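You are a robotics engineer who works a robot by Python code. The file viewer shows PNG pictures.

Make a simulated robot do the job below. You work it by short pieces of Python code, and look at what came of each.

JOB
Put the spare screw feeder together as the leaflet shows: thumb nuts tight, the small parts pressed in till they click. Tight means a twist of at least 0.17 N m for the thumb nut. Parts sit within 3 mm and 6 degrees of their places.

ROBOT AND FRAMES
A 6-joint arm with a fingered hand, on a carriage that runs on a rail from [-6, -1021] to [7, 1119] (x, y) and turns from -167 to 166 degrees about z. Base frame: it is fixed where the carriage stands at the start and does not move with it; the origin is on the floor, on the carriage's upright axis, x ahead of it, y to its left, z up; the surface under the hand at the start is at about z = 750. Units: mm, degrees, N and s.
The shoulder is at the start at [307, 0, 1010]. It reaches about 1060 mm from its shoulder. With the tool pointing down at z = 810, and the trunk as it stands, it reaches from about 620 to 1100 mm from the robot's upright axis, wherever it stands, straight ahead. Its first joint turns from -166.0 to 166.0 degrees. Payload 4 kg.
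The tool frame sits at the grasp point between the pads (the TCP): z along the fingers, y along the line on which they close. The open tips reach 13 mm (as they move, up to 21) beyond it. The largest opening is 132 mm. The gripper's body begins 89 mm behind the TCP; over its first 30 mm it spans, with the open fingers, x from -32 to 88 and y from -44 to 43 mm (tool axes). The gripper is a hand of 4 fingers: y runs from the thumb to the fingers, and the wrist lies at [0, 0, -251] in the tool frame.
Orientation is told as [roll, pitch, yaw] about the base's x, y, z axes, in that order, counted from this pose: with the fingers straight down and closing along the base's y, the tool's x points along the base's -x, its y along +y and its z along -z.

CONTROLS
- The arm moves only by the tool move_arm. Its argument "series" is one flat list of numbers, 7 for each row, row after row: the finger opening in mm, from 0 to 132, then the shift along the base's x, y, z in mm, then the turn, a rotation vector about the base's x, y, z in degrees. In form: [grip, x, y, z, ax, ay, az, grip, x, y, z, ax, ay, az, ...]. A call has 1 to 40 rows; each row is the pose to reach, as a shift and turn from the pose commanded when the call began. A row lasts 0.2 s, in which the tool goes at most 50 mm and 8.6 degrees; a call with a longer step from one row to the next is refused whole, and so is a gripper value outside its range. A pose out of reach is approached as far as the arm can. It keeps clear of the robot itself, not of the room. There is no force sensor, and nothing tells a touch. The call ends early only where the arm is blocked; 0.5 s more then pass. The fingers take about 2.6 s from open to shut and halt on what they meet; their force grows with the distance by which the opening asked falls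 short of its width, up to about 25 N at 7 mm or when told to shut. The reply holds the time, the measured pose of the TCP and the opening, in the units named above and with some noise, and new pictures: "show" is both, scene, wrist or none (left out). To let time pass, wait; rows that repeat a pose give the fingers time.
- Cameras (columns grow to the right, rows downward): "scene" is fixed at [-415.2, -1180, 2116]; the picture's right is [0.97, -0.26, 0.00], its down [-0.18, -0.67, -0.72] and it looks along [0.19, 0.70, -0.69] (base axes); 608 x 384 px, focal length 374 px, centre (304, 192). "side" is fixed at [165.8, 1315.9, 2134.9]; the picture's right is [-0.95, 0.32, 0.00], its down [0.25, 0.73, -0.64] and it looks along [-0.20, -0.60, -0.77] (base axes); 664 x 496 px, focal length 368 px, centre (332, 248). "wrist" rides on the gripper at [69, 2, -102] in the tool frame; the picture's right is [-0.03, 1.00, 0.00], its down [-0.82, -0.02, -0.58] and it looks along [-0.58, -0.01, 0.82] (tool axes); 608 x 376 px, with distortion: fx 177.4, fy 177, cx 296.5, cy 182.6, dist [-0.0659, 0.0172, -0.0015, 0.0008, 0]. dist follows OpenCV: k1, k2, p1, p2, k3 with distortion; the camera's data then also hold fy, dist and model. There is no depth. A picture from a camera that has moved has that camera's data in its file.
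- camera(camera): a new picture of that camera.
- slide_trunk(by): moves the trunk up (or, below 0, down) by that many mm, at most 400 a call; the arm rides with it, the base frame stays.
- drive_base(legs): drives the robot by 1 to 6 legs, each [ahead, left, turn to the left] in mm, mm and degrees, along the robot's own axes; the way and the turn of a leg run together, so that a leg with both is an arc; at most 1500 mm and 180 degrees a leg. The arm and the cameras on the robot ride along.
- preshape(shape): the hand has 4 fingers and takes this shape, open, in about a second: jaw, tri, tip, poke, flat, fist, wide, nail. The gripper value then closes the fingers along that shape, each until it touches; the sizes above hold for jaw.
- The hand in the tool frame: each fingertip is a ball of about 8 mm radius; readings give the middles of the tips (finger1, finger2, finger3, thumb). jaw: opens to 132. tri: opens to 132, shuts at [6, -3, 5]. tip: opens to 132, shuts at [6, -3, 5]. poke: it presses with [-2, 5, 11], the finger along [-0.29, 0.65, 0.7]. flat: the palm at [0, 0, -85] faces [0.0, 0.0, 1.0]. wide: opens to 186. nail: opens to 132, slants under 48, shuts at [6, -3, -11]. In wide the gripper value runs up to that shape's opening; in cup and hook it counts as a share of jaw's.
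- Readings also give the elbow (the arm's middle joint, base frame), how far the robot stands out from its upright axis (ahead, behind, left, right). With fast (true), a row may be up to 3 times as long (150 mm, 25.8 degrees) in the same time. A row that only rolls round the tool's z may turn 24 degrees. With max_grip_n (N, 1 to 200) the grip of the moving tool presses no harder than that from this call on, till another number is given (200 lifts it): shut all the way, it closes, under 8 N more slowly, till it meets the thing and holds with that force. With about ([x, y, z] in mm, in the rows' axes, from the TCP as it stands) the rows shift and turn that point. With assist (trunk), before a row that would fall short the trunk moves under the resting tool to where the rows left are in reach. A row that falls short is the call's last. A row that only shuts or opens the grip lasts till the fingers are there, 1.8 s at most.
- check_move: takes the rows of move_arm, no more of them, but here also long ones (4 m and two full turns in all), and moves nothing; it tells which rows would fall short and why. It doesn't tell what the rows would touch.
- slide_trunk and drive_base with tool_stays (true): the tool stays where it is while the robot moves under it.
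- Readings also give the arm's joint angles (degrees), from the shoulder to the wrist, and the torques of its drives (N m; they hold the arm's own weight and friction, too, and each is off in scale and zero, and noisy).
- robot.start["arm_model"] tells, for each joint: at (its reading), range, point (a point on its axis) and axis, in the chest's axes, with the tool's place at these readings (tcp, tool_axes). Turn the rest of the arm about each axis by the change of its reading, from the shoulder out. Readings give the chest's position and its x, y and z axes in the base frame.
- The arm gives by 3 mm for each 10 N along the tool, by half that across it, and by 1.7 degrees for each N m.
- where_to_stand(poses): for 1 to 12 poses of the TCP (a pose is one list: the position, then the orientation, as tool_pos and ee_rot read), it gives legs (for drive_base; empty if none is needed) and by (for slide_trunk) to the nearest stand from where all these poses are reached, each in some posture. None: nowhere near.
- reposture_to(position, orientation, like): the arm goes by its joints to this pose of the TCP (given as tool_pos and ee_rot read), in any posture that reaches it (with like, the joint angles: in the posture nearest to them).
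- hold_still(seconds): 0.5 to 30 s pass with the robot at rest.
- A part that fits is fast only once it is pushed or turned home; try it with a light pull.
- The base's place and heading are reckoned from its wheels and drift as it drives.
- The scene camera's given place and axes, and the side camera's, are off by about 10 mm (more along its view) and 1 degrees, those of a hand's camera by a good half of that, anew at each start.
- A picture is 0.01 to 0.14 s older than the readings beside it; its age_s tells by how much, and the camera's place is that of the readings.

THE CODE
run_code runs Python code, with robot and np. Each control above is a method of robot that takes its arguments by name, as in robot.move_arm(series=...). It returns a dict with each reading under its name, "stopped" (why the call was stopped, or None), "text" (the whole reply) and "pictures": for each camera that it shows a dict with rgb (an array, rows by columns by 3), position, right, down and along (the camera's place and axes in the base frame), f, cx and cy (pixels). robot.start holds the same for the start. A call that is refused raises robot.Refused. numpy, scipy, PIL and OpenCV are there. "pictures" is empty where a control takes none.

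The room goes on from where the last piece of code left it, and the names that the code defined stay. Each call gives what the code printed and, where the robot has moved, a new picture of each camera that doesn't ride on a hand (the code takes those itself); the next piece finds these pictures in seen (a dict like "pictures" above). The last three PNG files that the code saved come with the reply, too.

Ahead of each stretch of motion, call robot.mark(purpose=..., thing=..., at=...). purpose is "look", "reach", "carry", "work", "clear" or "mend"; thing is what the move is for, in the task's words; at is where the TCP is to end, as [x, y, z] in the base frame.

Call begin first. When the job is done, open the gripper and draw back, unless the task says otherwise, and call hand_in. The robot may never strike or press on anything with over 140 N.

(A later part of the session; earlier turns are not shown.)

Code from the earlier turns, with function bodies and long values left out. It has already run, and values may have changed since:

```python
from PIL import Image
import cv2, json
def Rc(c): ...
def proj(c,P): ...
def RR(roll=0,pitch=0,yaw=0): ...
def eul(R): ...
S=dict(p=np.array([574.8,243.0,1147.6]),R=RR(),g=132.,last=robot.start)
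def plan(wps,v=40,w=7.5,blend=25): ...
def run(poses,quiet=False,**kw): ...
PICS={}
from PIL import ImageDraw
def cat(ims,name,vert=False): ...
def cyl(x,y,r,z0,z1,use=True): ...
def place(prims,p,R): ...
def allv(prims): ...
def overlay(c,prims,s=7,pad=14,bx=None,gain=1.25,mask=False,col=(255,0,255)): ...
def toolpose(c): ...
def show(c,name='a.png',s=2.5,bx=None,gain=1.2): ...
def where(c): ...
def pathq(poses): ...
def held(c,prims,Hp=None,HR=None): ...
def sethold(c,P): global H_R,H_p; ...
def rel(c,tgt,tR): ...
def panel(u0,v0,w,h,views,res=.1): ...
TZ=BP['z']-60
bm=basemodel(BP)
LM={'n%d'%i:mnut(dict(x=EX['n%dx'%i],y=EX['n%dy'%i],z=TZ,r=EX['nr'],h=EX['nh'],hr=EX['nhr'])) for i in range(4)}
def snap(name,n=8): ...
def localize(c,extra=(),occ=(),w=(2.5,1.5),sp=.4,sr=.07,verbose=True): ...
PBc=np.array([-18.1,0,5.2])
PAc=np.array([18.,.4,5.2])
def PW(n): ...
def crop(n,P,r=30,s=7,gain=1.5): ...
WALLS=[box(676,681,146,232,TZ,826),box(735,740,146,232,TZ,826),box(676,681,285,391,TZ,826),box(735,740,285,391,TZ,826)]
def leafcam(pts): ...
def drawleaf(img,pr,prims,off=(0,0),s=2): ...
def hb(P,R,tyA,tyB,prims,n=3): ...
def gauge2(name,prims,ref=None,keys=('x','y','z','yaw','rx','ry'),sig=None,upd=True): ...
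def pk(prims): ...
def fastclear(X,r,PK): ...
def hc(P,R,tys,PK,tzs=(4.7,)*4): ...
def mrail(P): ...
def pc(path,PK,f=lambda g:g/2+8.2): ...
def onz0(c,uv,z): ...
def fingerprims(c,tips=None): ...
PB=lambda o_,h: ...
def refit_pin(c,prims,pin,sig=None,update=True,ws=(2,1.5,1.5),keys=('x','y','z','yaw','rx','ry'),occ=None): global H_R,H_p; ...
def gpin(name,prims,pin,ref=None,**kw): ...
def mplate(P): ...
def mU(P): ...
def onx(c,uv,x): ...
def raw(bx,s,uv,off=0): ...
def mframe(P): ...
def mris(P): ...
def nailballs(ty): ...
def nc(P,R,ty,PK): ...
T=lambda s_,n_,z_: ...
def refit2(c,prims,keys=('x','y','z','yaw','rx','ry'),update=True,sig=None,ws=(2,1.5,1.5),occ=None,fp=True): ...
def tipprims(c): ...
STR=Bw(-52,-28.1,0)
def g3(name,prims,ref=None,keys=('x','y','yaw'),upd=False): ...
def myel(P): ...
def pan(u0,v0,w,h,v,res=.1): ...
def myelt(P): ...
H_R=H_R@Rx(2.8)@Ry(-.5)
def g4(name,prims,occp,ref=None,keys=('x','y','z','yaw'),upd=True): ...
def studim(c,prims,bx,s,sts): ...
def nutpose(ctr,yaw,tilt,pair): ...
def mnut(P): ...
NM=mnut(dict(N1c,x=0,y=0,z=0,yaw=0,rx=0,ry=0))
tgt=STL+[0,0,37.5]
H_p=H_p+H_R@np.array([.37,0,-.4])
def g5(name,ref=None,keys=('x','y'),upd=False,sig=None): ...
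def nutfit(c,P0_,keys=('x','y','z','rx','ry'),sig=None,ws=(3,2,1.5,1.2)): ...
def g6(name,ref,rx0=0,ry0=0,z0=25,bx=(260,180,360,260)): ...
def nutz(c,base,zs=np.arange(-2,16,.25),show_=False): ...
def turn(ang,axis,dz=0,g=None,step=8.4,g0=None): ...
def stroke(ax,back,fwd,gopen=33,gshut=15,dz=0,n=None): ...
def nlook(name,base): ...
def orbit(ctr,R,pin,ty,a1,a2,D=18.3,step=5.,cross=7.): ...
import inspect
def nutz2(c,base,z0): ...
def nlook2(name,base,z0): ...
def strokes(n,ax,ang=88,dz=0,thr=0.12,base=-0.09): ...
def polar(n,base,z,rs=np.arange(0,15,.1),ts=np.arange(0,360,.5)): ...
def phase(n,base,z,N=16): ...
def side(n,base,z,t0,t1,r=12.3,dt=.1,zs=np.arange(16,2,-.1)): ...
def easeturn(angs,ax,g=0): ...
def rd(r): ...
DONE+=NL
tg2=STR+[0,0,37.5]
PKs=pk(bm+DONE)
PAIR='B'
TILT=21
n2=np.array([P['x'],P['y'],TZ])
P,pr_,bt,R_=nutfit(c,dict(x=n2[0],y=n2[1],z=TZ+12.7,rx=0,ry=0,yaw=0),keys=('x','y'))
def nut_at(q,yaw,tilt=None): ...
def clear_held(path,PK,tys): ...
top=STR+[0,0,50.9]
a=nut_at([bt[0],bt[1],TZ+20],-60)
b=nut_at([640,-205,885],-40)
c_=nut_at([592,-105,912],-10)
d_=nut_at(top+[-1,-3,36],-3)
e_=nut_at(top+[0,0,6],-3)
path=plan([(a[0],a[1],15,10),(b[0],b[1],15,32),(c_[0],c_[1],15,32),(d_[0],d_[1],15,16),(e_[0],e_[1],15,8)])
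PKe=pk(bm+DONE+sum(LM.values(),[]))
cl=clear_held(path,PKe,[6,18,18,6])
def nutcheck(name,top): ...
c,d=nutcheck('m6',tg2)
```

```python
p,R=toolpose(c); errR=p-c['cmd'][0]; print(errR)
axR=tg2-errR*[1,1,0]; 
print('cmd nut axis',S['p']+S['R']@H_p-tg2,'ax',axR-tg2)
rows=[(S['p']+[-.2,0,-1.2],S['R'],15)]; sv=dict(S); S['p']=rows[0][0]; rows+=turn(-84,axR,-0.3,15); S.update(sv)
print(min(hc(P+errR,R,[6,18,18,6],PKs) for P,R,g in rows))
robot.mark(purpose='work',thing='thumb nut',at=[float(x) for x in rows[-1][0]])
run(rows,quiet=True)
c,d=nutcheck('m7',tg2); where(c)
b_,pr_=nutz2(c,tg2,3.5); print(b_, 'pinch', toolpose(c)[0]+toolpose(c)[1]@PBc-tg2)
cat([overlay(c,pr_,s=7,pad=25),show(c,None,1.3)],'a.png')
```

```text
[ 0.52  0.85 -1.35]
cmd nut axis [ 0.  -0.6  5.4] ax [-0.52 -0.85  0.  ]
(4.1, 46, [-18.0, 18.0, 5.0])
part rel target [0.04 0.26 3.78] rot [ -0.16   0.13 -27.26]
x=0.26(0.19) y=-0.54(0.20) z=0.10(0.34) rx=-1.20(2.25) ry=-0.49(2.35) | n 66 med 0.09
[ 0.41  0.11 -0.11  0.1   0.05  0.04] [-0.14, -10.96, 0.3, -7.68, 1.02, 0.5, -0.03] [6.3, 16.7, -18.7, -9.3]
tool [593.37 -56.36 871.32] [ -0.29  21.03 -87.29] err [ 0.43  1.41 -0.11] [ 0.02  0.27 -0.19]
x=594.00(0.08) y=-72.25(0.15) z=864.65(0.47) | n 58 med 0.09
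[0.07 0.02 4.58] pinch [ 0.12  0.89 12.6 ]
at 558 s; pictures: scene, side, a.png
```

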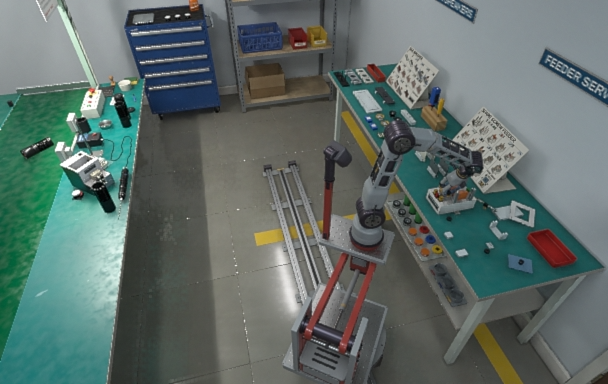

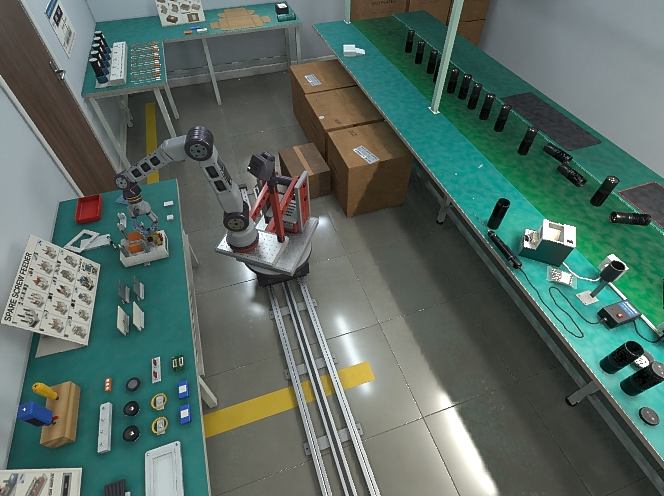

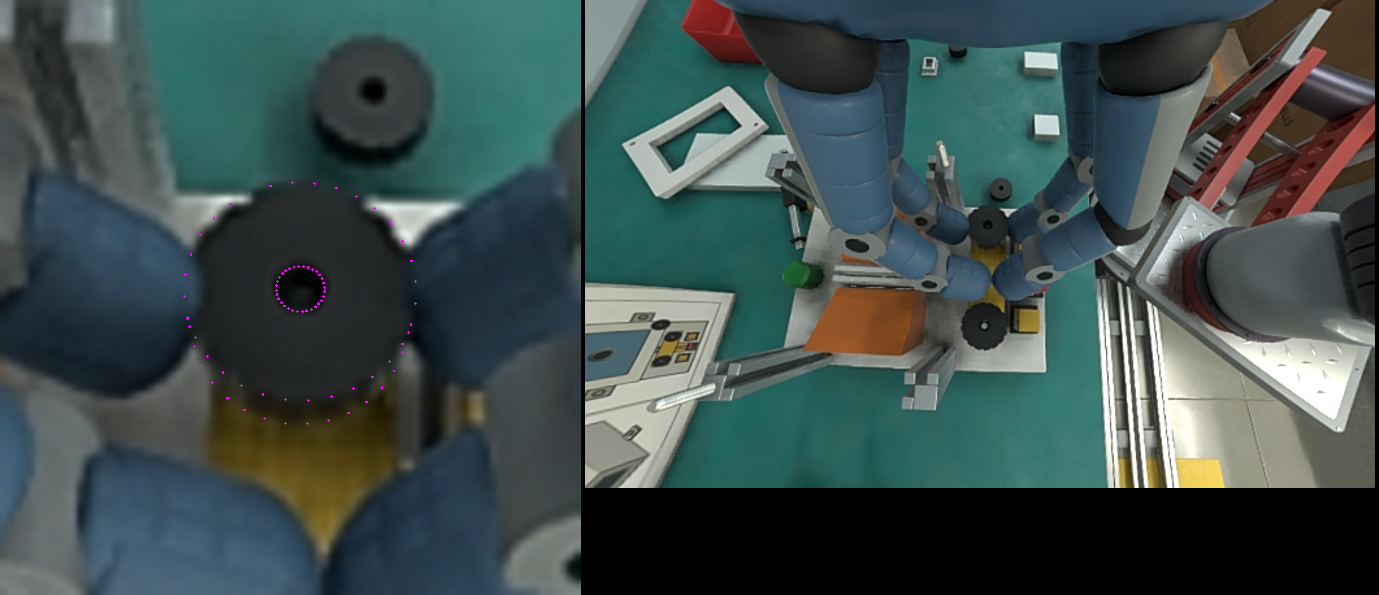

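```python
def phase2(c,base,z,N=16):
    """knurl phase from the whole visible rim (steep view)"""
    PICS['_t']=c; ts=np.arange(0,360,.5); rs=np.arange(10.8,14,.05); im=polar('_t',base,z,rs,ts).mean(-1)
    g=np.abs(np.gradient(cv2.GaussianBlur(im.astype(np.float32),(0,0),2),axis=0)); w=g**3; e=(w*rs[:,None]).sum(0)/w.sum(0); st=g.max(0)
    from scipy.ndimage import uniform_filter1d as uf
    e=e-uf(e,45,mode='wrap'); az=np.degrees(np.arctan2(*(c['position']-base)[[1,0]])); d=np.abs((ts-az+180)%360-180); m=((d>125)|(d<50))*np.minimum(st/np.median(st),2)
    s=(np.clip(e,-.5,.5)*m*np.exp(1j*np.radians(N*ts))).sum()/m.sum()*2
    return round(float(np.degrees(np.angle(-s))/N%(360/N)),1),round(float(abs(s)),2)
print([phase2(PICS[n],tgt,1.7) for n in('k4','k7','k8','k10','k16')], phase2(PICS['m6'],tg2,4),phase2(PICS['m7'],tg2,4))
ex=S['R']@[1,0,0]; ex[2]=0; ex/=np.linalg.norm(ex)
def stroke2(ax,back,fwd,shift=(0,0,0),gopen=32,gshut=15,n=None,wait=0):
    sv=dict(S); rows=[(S['p'],S['R'],gopen)]; S['p']=S['p']+shift; b=turn(back,ax,0,gopen); rows+=b; S['p'],S['R']=b[-1][0],b[-1][1]
    rows+=[(S['p'],S['R'],gshut)]*(1+wait); rows+=turn(-fwd,ax,0,gshut); S.update(sv)
    return run(rows,quiet=True,**({} if n is None else dict(max_grip_n=n)))
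def after(name,base,z):
    c=snap(name); localize(c,occ=[cyl(base[0],base[1],13.5,base[2],base[2]+19)]+fingerprims(c),verbose=False); p,R=toolpose(c); ph=phase2(c,base,z)
    print(name,S['last']['t'],'pinch',np.round(p+R@(PAc if PAIR=='A' else PBc)-base,1),'phase',ph,'tq',c['tq'][4:],[t[1] for t in c['tips']]); return c,ph[0]
axR=axR+[0,-.3,0]
for k in range(4):
    stroke2(axR,85 if k==0 else 85,85,shift=(-0.7*ex+[0,-.3,-.3]) if k==0 else np.array([0,0,-.2]),n=14); c,ph=after('s%d'%k,tg2,3.8-.2*k)
print(eul(S['R']))
cat([crop('s%d'%k,tg2+[0,0,15],22,7,2.2) for k in range(4)],'a.png')
```

```text
[(1.0, 0.19), (13.6, 0.22), (18.9, 0.2), (7.6, 0.12), (17.9, 0.2)] (3.5, 0.09) (8.9, 0.19)
s0 567.4 pinch [-0.4  0.1 11.8] phase (13.3, 0.16) tq [0.48, 0.48, -0.1] [3.2, 18.1, -16.8, -9.6]
s1 574.5 pinch [-0.2  0.2 10.8] phase (4.8, 0.17) tq [0.17, 0.82, -0.01] [3.6, 16.7, -18.6, -8.9]
s2 581.4 pinch [-0.   0.3 10.8] phase (12.4, 0.15) tq [0.64, 0.12, -0.13] [14.7, 17.1, -17.6, -15.3]
s3 588.2 pinch [ 0.1  0.3 11. ] phase (17.7, 0.08) tq [0.35, -0.14, -0.14] [15.7, 17.1, -17.6, -14.9]
[ -0.  21. -87.]
s0 (286, 152, 330, 196)
s1 (287, 151, 331, 195)
s2 (287, 151, 331, 195)
s3 (287, 151, 331, 195)
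at 588 s; pictures: scene, side, a.png
```

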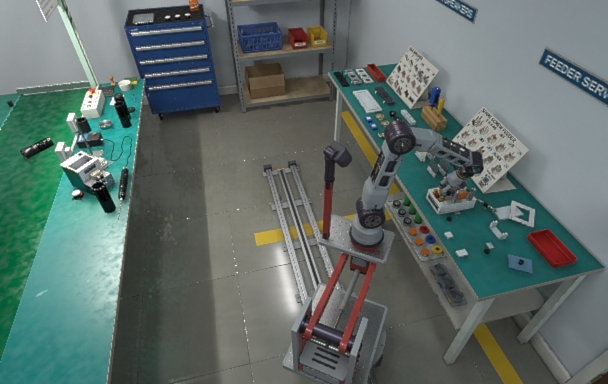

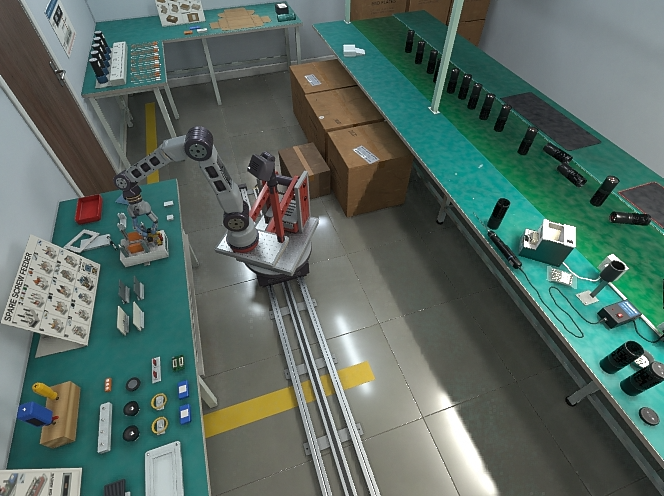

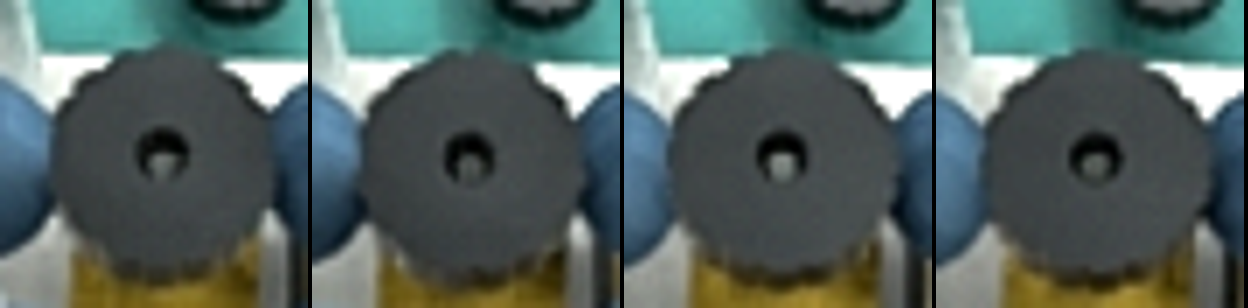

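```python
last=ph; names=[]
for k in range(4,14):
    stroke2(axR,85,85,shift=np.zeros(3)); c,ph=after('s%d'%k,tg2,max(1,3.8-.2*k)); names.append('s%d'%k)
    lag=(ph-last-5+4)%22.5-4; last=ph; print('   lag',round(lag,1))
    if c['tq'][6]>0.02 or (k>=10 and lag>10): break
cat([cat([crop(n,tg2+[0,0,15],20,6,2.2) for n in names[i:i+5]],None) for i in range(0,len(names),5)],'a.png',True)
```

```text
s4 594.9 pinch [-0.1  0.7 10.9] phase (16.4, 0.16) tq [0.65, 0.11, -0.11] [14.5, 17.5, -17.6, -14.9]
   lag 16.2
s5 601.7 pinch [-0.1  0.2 11.3] phase (3.6, 0.18) tq [0.26, -0.11, -0.12] [14.5, 17.5, -17.6, -14.9]
   lag 4.7
s6 608.2 pinch [-0.5  0.2 11.3] phase (16.8, 0.08) tq [0.37, 0.15, -0.11] [14.5, 17.5, -17.6, -14.9]
   lag 8.2
s7 615.0 pinch [-0.6 -0.3 11.1] phase (7.3, 0.12) tq [0.03, -0.11, -0.1] [14.5, 17.5, -16.9, -14.9]
   lag 8.0
s8 621.7 pinch [ 0.2  0.4 11.6] phase (9.3, 0.15) tq [0.82, 0.23, -0.08] [14.5, 16.6, -17.2, -14.9]
   lag -3.0
s9 628.6 pinch [-0.1 -0.7 10.9] phase (19.4, 0.06) tq [1.17, 0.8, -0.09] [4.3, 16.6, -17.7, -7.8]
   lag 5.1
s10 635.3 pinch [-0.4  0.1 11.3] phase (10.1, 0.13) tq [0.35, -0.03, -0.13] [14.9, 18.3, -17.7, -16.0]
   lag 8.2
s11 641.9 pinch [-0.1 -0.1 11.3] phase (17.5, 0.1) tq [0.77, 0.24, -0.12] [15.9, 18.3, -17.7, -14.9]
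   lag 2.4
s12 648.6 pinch [-0.2 -0.2 11.4] phase (14.8, 0.09) tq [0.3, -0.09, -0.12] [15.4, 18.3, -17.7, -16.3]
   lag 14.8
s4 (289, 153, 329, 193)
s5 (289, 154, 329, 194)
s6 (288, 154, 328, 194)
s7 (288, 154, 328, 194)
s8 (289, 154, 329, 194)
s9 (289, 155, 329, 195)
s10 (288, 154, 328, 194)
s11 (289, 154, 329, 194)
s12 (289, 154, 329, 194)
at 649 s; pictures: scene, side, a.png
```

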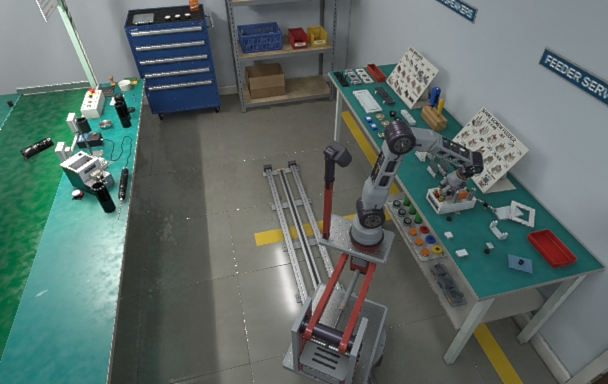

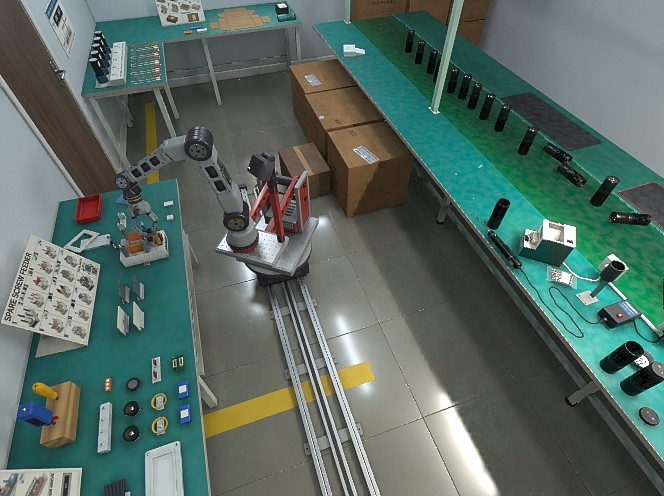

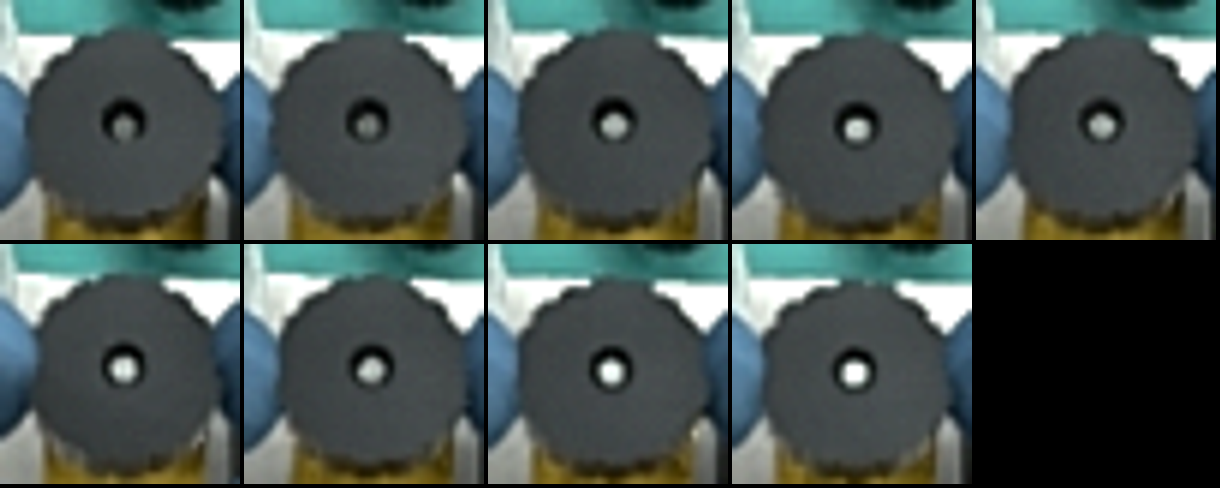

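```python
names=[]
for k in range(13,18):
    stroke2(axR,85,85,shift=np.array([0,0,-.3 if k==13 else 0]),gshut=0,n=200,wait=1); c,ph=after('s%d'%k,tg2,1.2); names.append('s%d'%k)
    lag=(ph-last-5+4)%22.5-4; last=ph; print('   lag',round(lag,1))
    if c['tq'][6]>-0.01 or lag>9: break
cat([crop(n,tg2+[0,0,15],24,6,2.2) for n in names],'a.png')
```

```text
s13 656.5 pinch [ 0.2 -0.2 10.8] phase (22.0, 0.09) tq [0.53, 0.25, -0.1] [7.2, 16.3, -16.8, -2.2]
   lag 2.2
s14 667.8 pinch [-0.4  0.5 10.3] phase (0.2, 0.13) tq [-0.19, -0.35, -0.09] [4.0, 16.7, -16.8, -4.6]
   lag 18.2
s13 (285, 150, 333, 198)
s14 (284, 149, 332, 197)
at 669 s; pictures: scene, side, a.png
```

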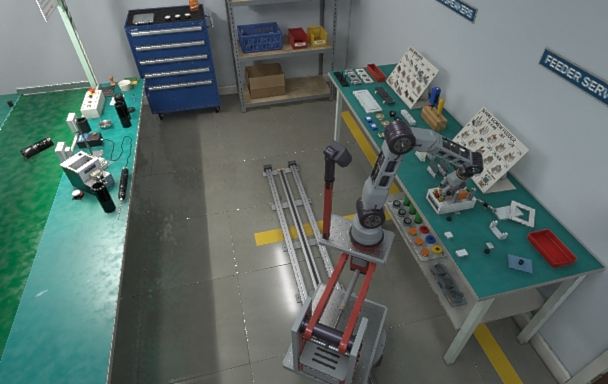

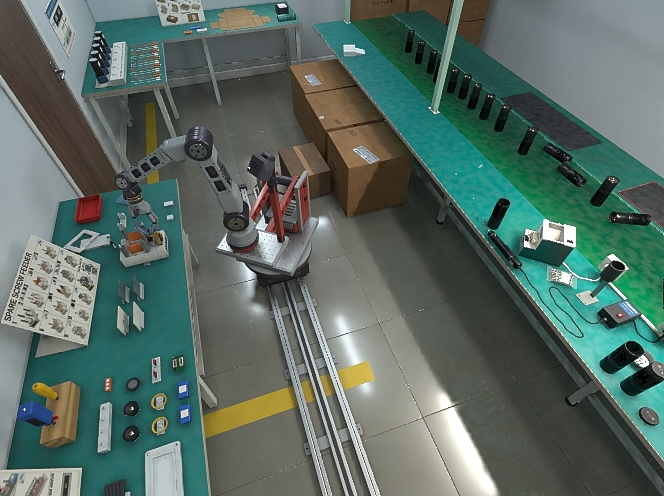

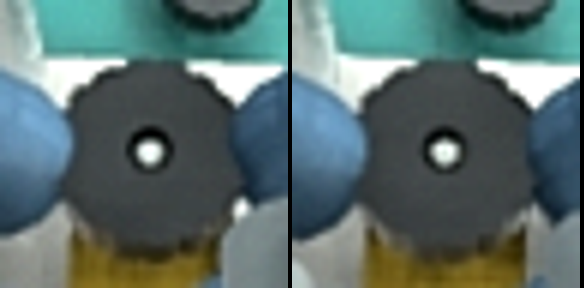

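```python
names=[]
for k in range(15,18):
    stroke2(axR,85,85,shift=np.zeros(3),gshut=0,n=200,wait=1); c,ph=after('s%d'%k,tg2,1.2); names.append('s%d'%k)
    lag=(ph-last-5+6)%22.5-6; last=ph; print('   lag',round(lag,1))
    if c['tq'][6]>-0.03: break
cat([crop(n,tg2+[0,0,15],24,6,2.2) for n in names]+[crop(names[-1],tgt+[0,0,15],24,6,2.2)],'a.png')
```

```text
s15 678.6 pinch [ 0.1  0.2 10.3] phase (1.9, 0.12) tq [0.71, 0.35, -0.08] [6.7, 16.6, -16.8, -1.7]
   lag -3.3
s16 686.1 pinch [ 0.5 -1.5  9.9] phase (9.3, 0.16) tq [1.13, 1.12, -0.15] [7.0, 16.6, -16.9, -3.5]
   lag 2.4
s17 697.4 pinch [ 0.4  0.7 10.3] phase (5.6, 0.1) tq [0.14, -0.27, 0.03] [6.1, 16.6, -18.5, -2.8]
   lag 13.8
s15 (285, 149, 333, 197)
s16 (285, 151, 333, 199)
s17 (285, 149, 333, 197)
s17 (282, 227, 330, 275)
at 698 s; pictures: scene, side, a.png
```

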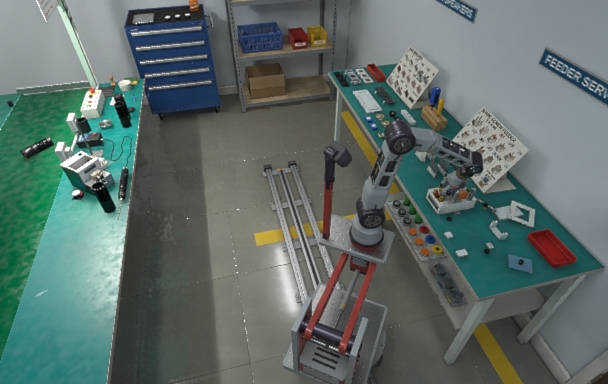

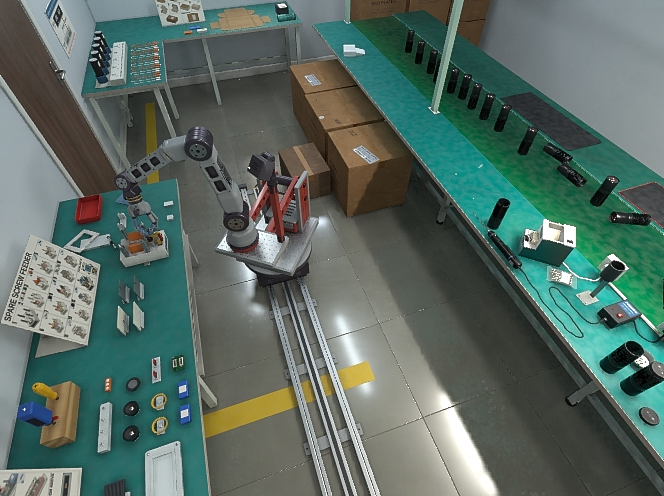

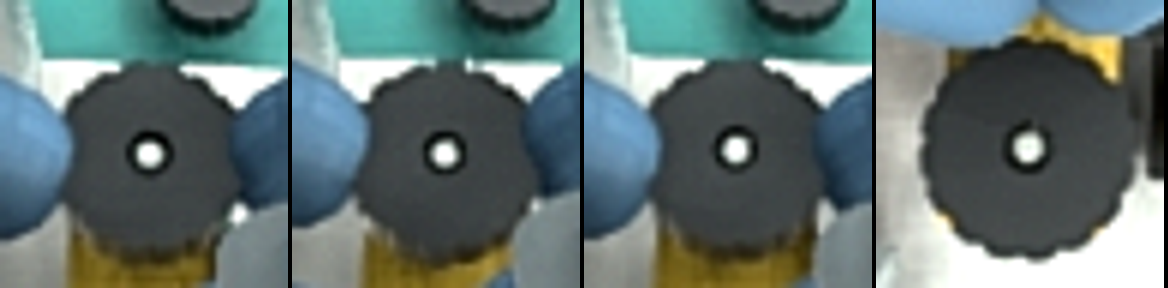

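```python
ex=S['R']@[1,0,0]; ex[2]=0; ex/=np.linalg.norm(ex)
stroke2(axR,42,42,shift=np.array([0,0,.2]),gshut=0,n=200,wait=3); c,ph=after('s18',tg2,1.2); print(ph-last); last=ph
rd(robot.hold_still(seconds=0.5))
cat([crop(n,tg2+[0,0,15],24,7,2.2) for n in('s17','s18')],'a.png')
```

```text
s18 706.4 pinch [ 0.   0.5 10.6] phase (0.7, 0.15) tq [0.45, 0.14, 0.16] [6.1, 16.6, -16.8, -3.0]
-4.8999999999999995
706.9 [0.82, -10.72, 0.28, -8.25, 0.38, 0.24, 0.12] [ 0.4  2.2 -1. ] [-0.1, 21.4, -86.6] [18.1, 6.1, 4.2] [17.7, -3.0, 3.9]
s17 (285, 149, 333, 197)
s18 (285, 149, 333, 197)
at 707 s; pictures: scene, side, a.png
```

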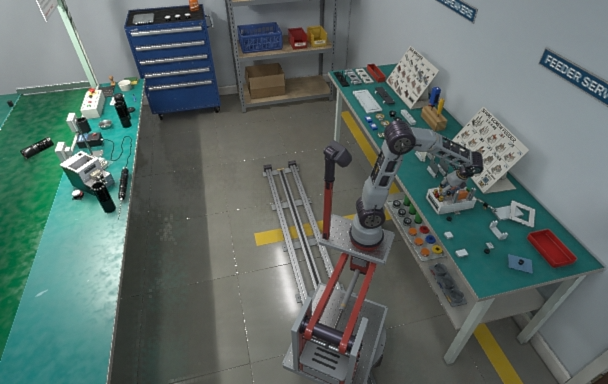

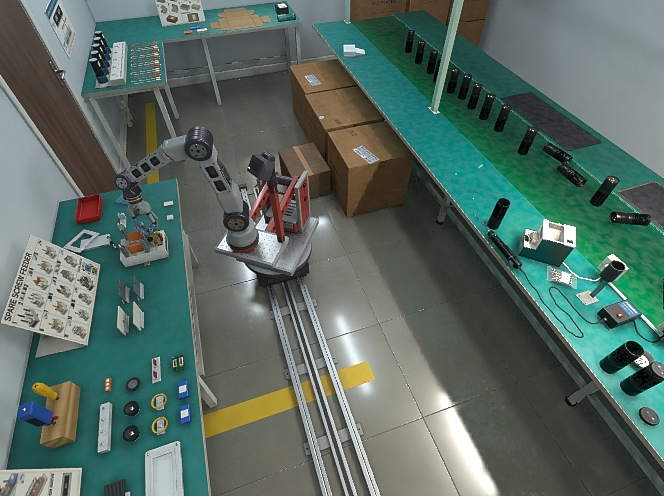

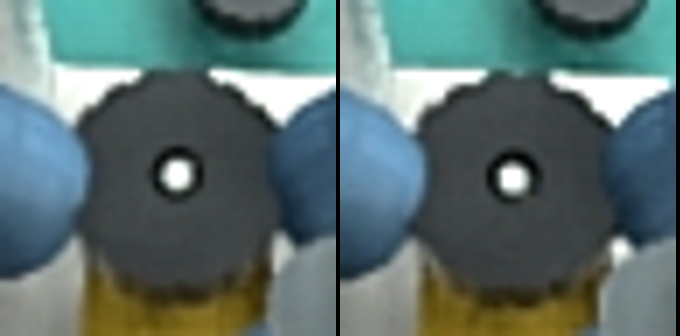

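```python
DONE+=place(NM,tg2+[0,0,1.2],np.eye(3))
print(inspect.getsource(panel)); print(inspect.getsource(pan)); print(WALLS); print(list(PICS.keys()))
im=panel(-230,-150,460,310,['L1','L2','L3'],3.2) if True else None
print(type(im))
(im if hasattr(im,'save') else Image.fromarray(im)).save('a.png')
```

```text
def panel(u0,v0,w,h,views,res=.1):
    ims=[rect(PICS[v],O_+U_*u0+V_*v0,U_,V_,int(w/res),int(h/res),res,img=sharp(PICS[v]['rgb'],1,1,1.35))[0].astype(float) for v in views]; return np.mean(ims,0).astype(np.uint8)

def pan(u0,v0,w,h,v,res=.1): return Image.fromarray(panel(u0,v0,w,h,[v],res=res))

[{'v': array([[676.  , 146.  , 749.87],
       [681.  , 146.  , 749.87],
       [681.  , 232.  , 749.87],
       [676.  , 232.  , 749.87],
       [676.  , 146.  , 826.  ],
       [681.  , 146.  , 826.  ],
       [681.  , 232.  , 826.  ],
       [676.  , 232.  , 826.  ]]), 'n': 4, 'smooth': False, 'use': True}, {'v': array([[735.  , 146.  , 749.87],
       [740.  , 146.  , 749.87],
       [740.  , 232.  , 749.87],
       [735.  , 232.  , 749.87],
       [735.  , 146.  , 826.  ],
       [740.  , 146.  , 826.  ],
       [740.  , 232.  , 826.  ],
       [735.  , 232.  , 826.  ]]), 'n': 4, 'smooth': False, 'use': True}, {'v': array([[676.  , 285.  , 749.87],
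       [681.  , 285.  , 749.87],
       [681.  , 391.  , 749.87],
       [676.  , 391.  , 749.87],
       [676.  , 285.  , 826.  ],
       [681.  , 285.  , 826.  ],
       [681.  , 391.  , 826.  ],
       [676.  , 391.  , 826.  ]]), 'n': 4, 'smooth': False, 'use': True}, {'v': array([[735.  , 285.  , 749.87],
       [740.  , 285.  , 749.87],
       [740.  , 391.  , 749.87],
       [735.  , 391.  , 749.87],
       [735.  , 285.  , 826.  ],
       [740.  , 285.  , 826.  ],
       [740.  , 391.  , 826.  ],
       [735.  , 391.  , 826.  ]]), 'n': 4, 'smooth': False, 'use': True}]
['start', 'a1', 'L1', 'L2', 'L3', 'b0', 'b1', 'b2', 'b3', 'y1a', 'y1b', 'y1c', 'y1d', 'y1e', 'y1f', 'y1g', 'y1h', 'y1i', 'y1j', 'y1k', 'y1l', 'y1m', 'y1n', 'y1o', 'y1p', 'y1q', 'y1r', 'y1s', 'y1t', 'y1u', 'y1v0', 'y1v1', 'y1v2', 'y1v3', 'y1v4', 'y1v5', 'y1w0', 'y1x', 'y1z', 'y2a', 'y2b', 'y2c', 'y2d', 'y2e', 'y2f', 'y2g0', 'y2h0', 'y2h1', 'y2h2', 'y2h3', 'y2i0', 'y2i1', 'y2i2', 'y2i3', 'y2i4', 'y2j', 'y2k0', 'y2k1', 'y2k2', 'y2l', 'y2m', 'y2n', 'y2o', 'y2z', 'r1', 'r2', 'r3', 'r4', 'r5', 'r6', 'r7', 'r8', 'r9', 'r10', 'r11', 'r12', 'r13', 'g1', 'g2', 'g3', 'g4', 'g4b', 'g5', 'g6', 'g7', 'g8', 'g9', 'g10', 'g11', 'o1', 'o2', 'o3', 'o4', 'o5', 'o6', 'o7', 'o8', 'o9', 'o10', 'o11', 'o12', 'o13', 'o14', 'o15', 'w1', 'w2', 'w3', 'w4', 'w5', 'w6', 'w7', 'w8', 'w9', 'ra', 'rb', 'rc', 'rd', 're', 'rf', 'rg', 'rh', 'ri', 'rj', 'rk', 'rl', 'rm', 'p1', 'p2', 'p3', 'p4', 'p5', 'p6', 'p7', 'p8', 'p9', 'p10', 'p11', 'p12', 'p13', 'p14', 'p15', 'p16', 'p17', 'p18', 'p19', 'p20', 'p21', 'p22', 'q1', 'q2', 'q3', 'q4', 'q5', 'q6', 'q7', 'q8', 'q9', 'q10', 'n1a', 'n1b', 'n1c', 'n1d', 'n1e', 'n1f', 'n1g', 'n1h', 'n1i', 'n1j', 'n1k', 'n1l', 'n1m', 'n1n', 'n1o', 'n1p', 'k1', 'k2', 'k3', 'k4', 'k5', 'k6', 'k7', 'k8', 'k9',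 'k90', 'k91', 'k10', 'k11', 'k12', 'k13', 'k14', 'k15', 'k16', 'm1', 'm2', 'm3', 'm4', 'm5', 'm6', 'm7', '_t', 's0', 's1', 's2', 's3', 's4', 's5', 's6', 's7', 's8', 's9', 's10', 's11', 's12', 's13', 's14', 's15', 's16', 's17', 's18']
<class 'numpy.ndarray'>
at 707 s; pictures: a.png
```

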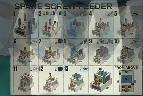

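```python
cat([Image.fromarray(panel(-200,-10,400,160,[v],.27)) for v in('L1','L2')],'a.png',True)
cat([Image.fromarray(panel(-200,-10,400,160,[v],.27)) for v in('L3','rc')],'b.png',True)
```

```text
at 707 s; pictures: a.png, b.png
```

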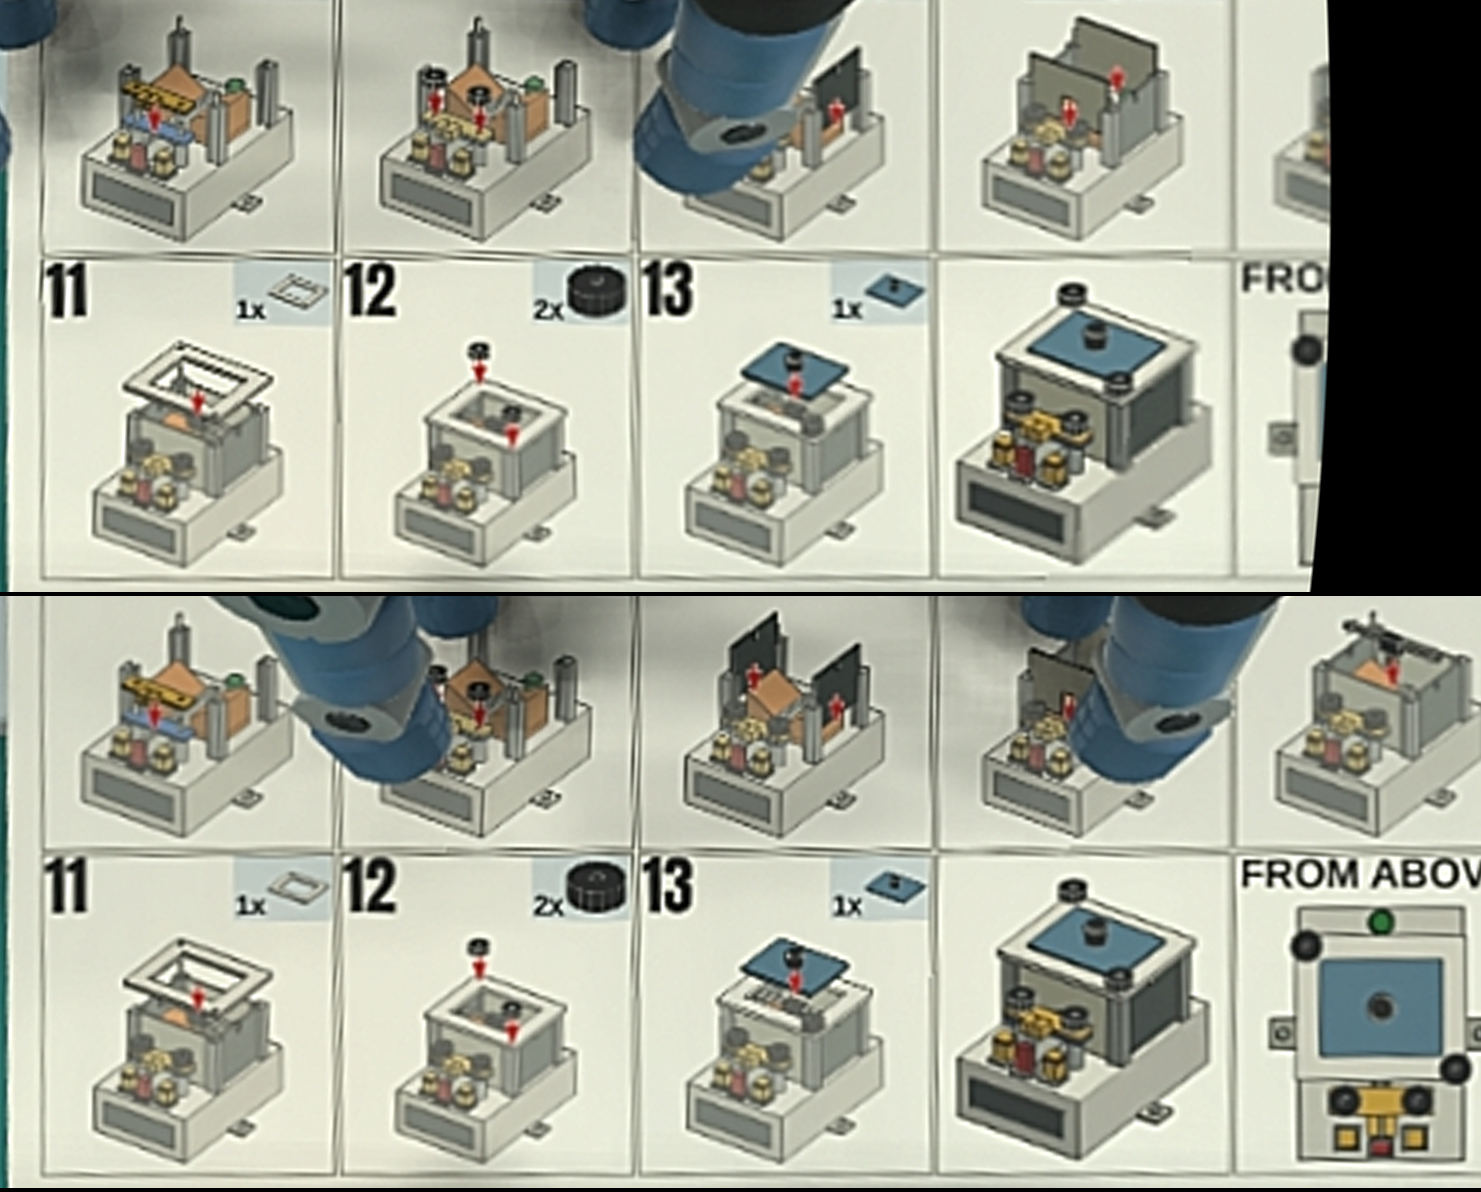

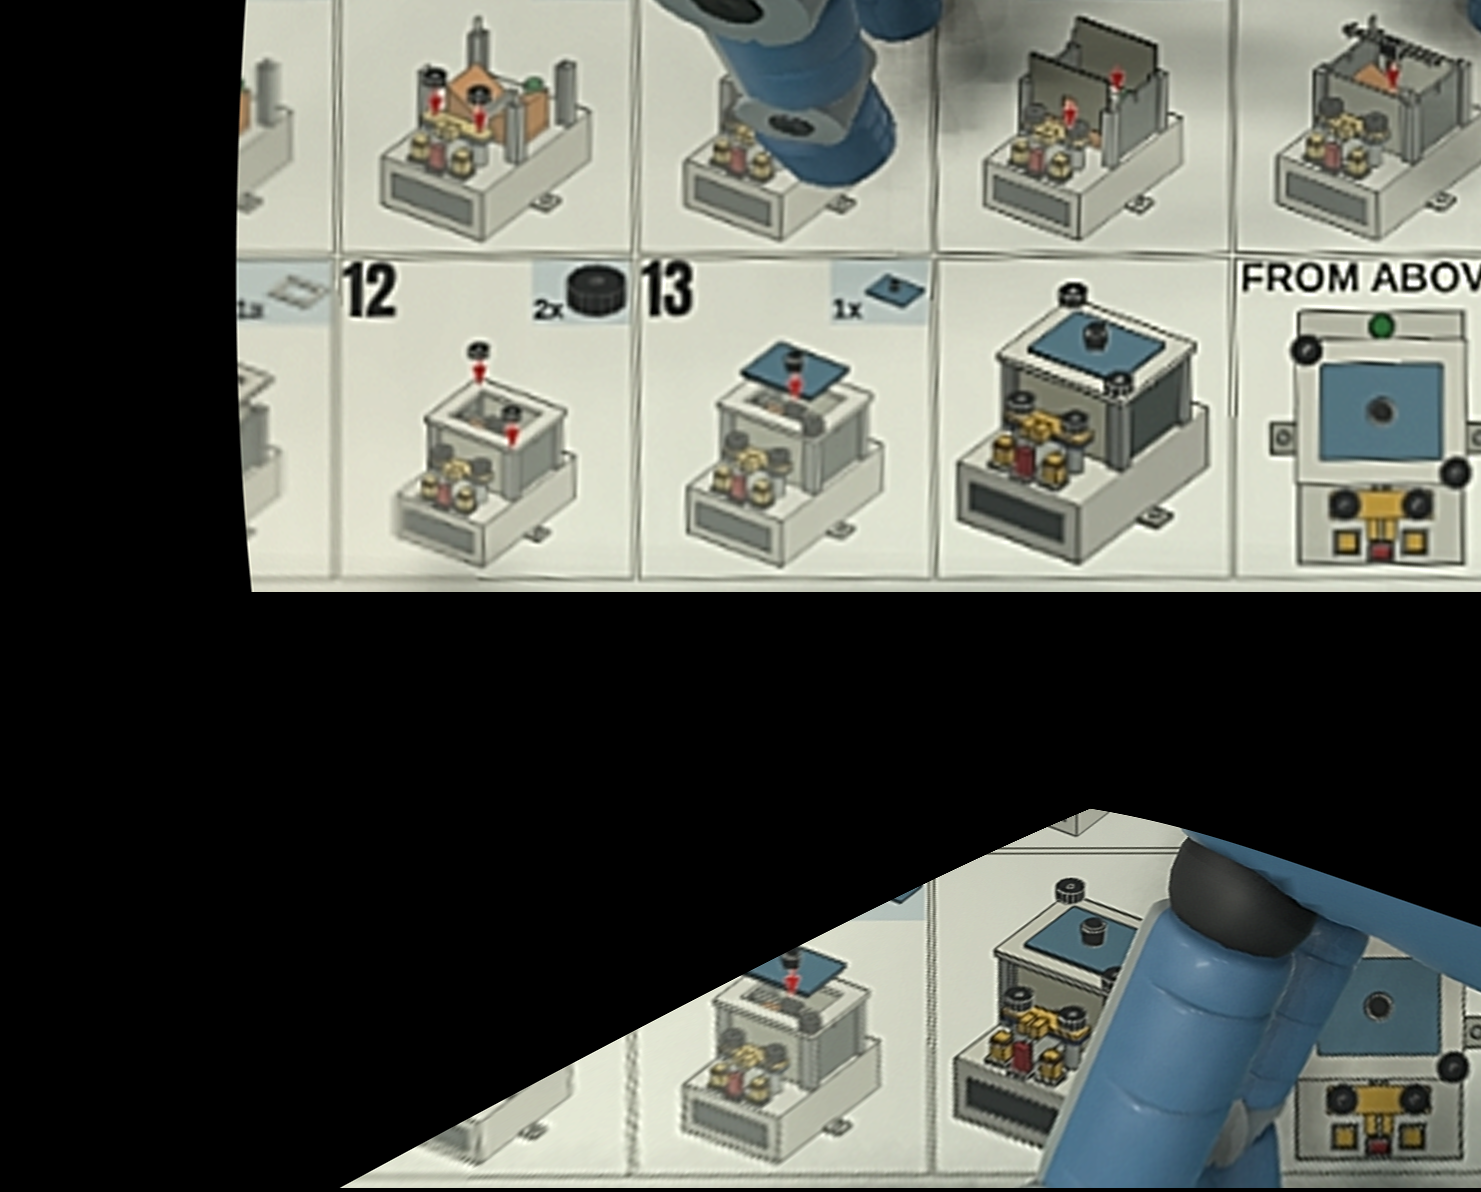

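```python
def cropobj(n,pts,pad=12,W=700,gain=1.4):
    c=PICS[n]; uv=np.array([607,375])-proj(c,np.array(pts)); bx=(max(0,int(uv[:,0].min()-pad)),max(0,int(uv[:,1].min()-pad)),min(608,int(uv[:,0].max()+pad)),min(376,int(uv[:,1].max()+pad)))
    s=W/max(bx[2]-bx[0],(bx[3]-bx[1])*1.3); im=show(c,None,s,bx,gain); ImageDraw.Draw(im).text((3,3),n+' '+str(bx)+' %.2f'%s+str(np.round(c['position'])),fill=(255,0,0)); return im
pts=allv(WALLS)
res=[]
for n,c in PICS.items():
    if n.startswith('_') or 'mask' not in c: continue
    X=(pts-c['position'])@Rc(c).T
    if (X[:,2]<20).any(): continue
    uv=proj(c,pts); ins=((uv>0)&(uv<[607,375])).all(1).mean(); res.append((round(float(np.linalg.norm(pts.mean(0)-c['position']))),round(ins,2),n))
print(sorted([r for r in res if r[1]>.7])[:40])
cat([cat([cropobj(n,pts) for n in pr],None) for pr in(('m4','ra'),('ri','rm'))],'a.png',True)
cat([cat([cropobj(n,pts) for n in pr],None) for pr in(('w1','o4'),('re','o1'))],'b.png',True)
```

```text
[(154, np.float64(0.75), 'o1'), (202, np.float64(0.91), 'w2'), (202, np.float64(0.91), 'w3'), (225, np.float64(1.0), 'w1'), (304, np.float64(0.75), 'ra'), (310, np.float64(1.0), 'a1'), (377, np.float64(0.94), 'y1k'), (380, np.float64(0.75), 'ri'), (386, np.float64(0.97), 'y1j'), (388, np.float64(0.88), 'y1s'), (389, np.float64(0.88), 'y1o'), (389, np.float64(0.88), 'y1p'), (389, np.float64(0.88), 'y1w0'), (389, np.float64(0.88), 'y1x'), (391, np.float64(0.88), 'y1t'), (391, np.float64(0.88), 'y1v4'), (391, np.float64(0.88), 'y1v5'), (391, np.float64(0.88), 'y1z'), (392, np.float64(0.88), 'y1m'), (392, np.float64(0.88), 'y1n'), (392, np.float64(0.88), 'y1q'), (392, np.float64(0.88), 'y1v0'), (392, np.float64(0.88), 'y1v1'), (392, np.float64(0.88), 'y1v2'), (392, np.float64(0.88), 'y1v3'), (393, np.float64(0.88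), 'b2'), (393, np.float64(0.88), 'y1l'), (393, np.float64(0.88), 'y1r'), (394, np.float64(0.88), 'y1u'), (402, np.float64(0.88), 'rh'), (408, np.float64(0.94), 'b3'), (425, np.float64(0.75), 'y2k0'), (425, np.float64(0.75), 'y2k1'), (425, np.float64(0.75), 'y2z'), (426, np.float64(0.72), 'm4'), (426, np.float64(0.75), 'y2d'), (426, np.float64(0.75), 'y2e'), (426, np.float64(0.75), 'y2i2'), (426, np.float64(0.75), 'y2i3'), (426, np.float64(0.75), 'y2i4')]
at 707 s; pictures: a.png, b.png
```

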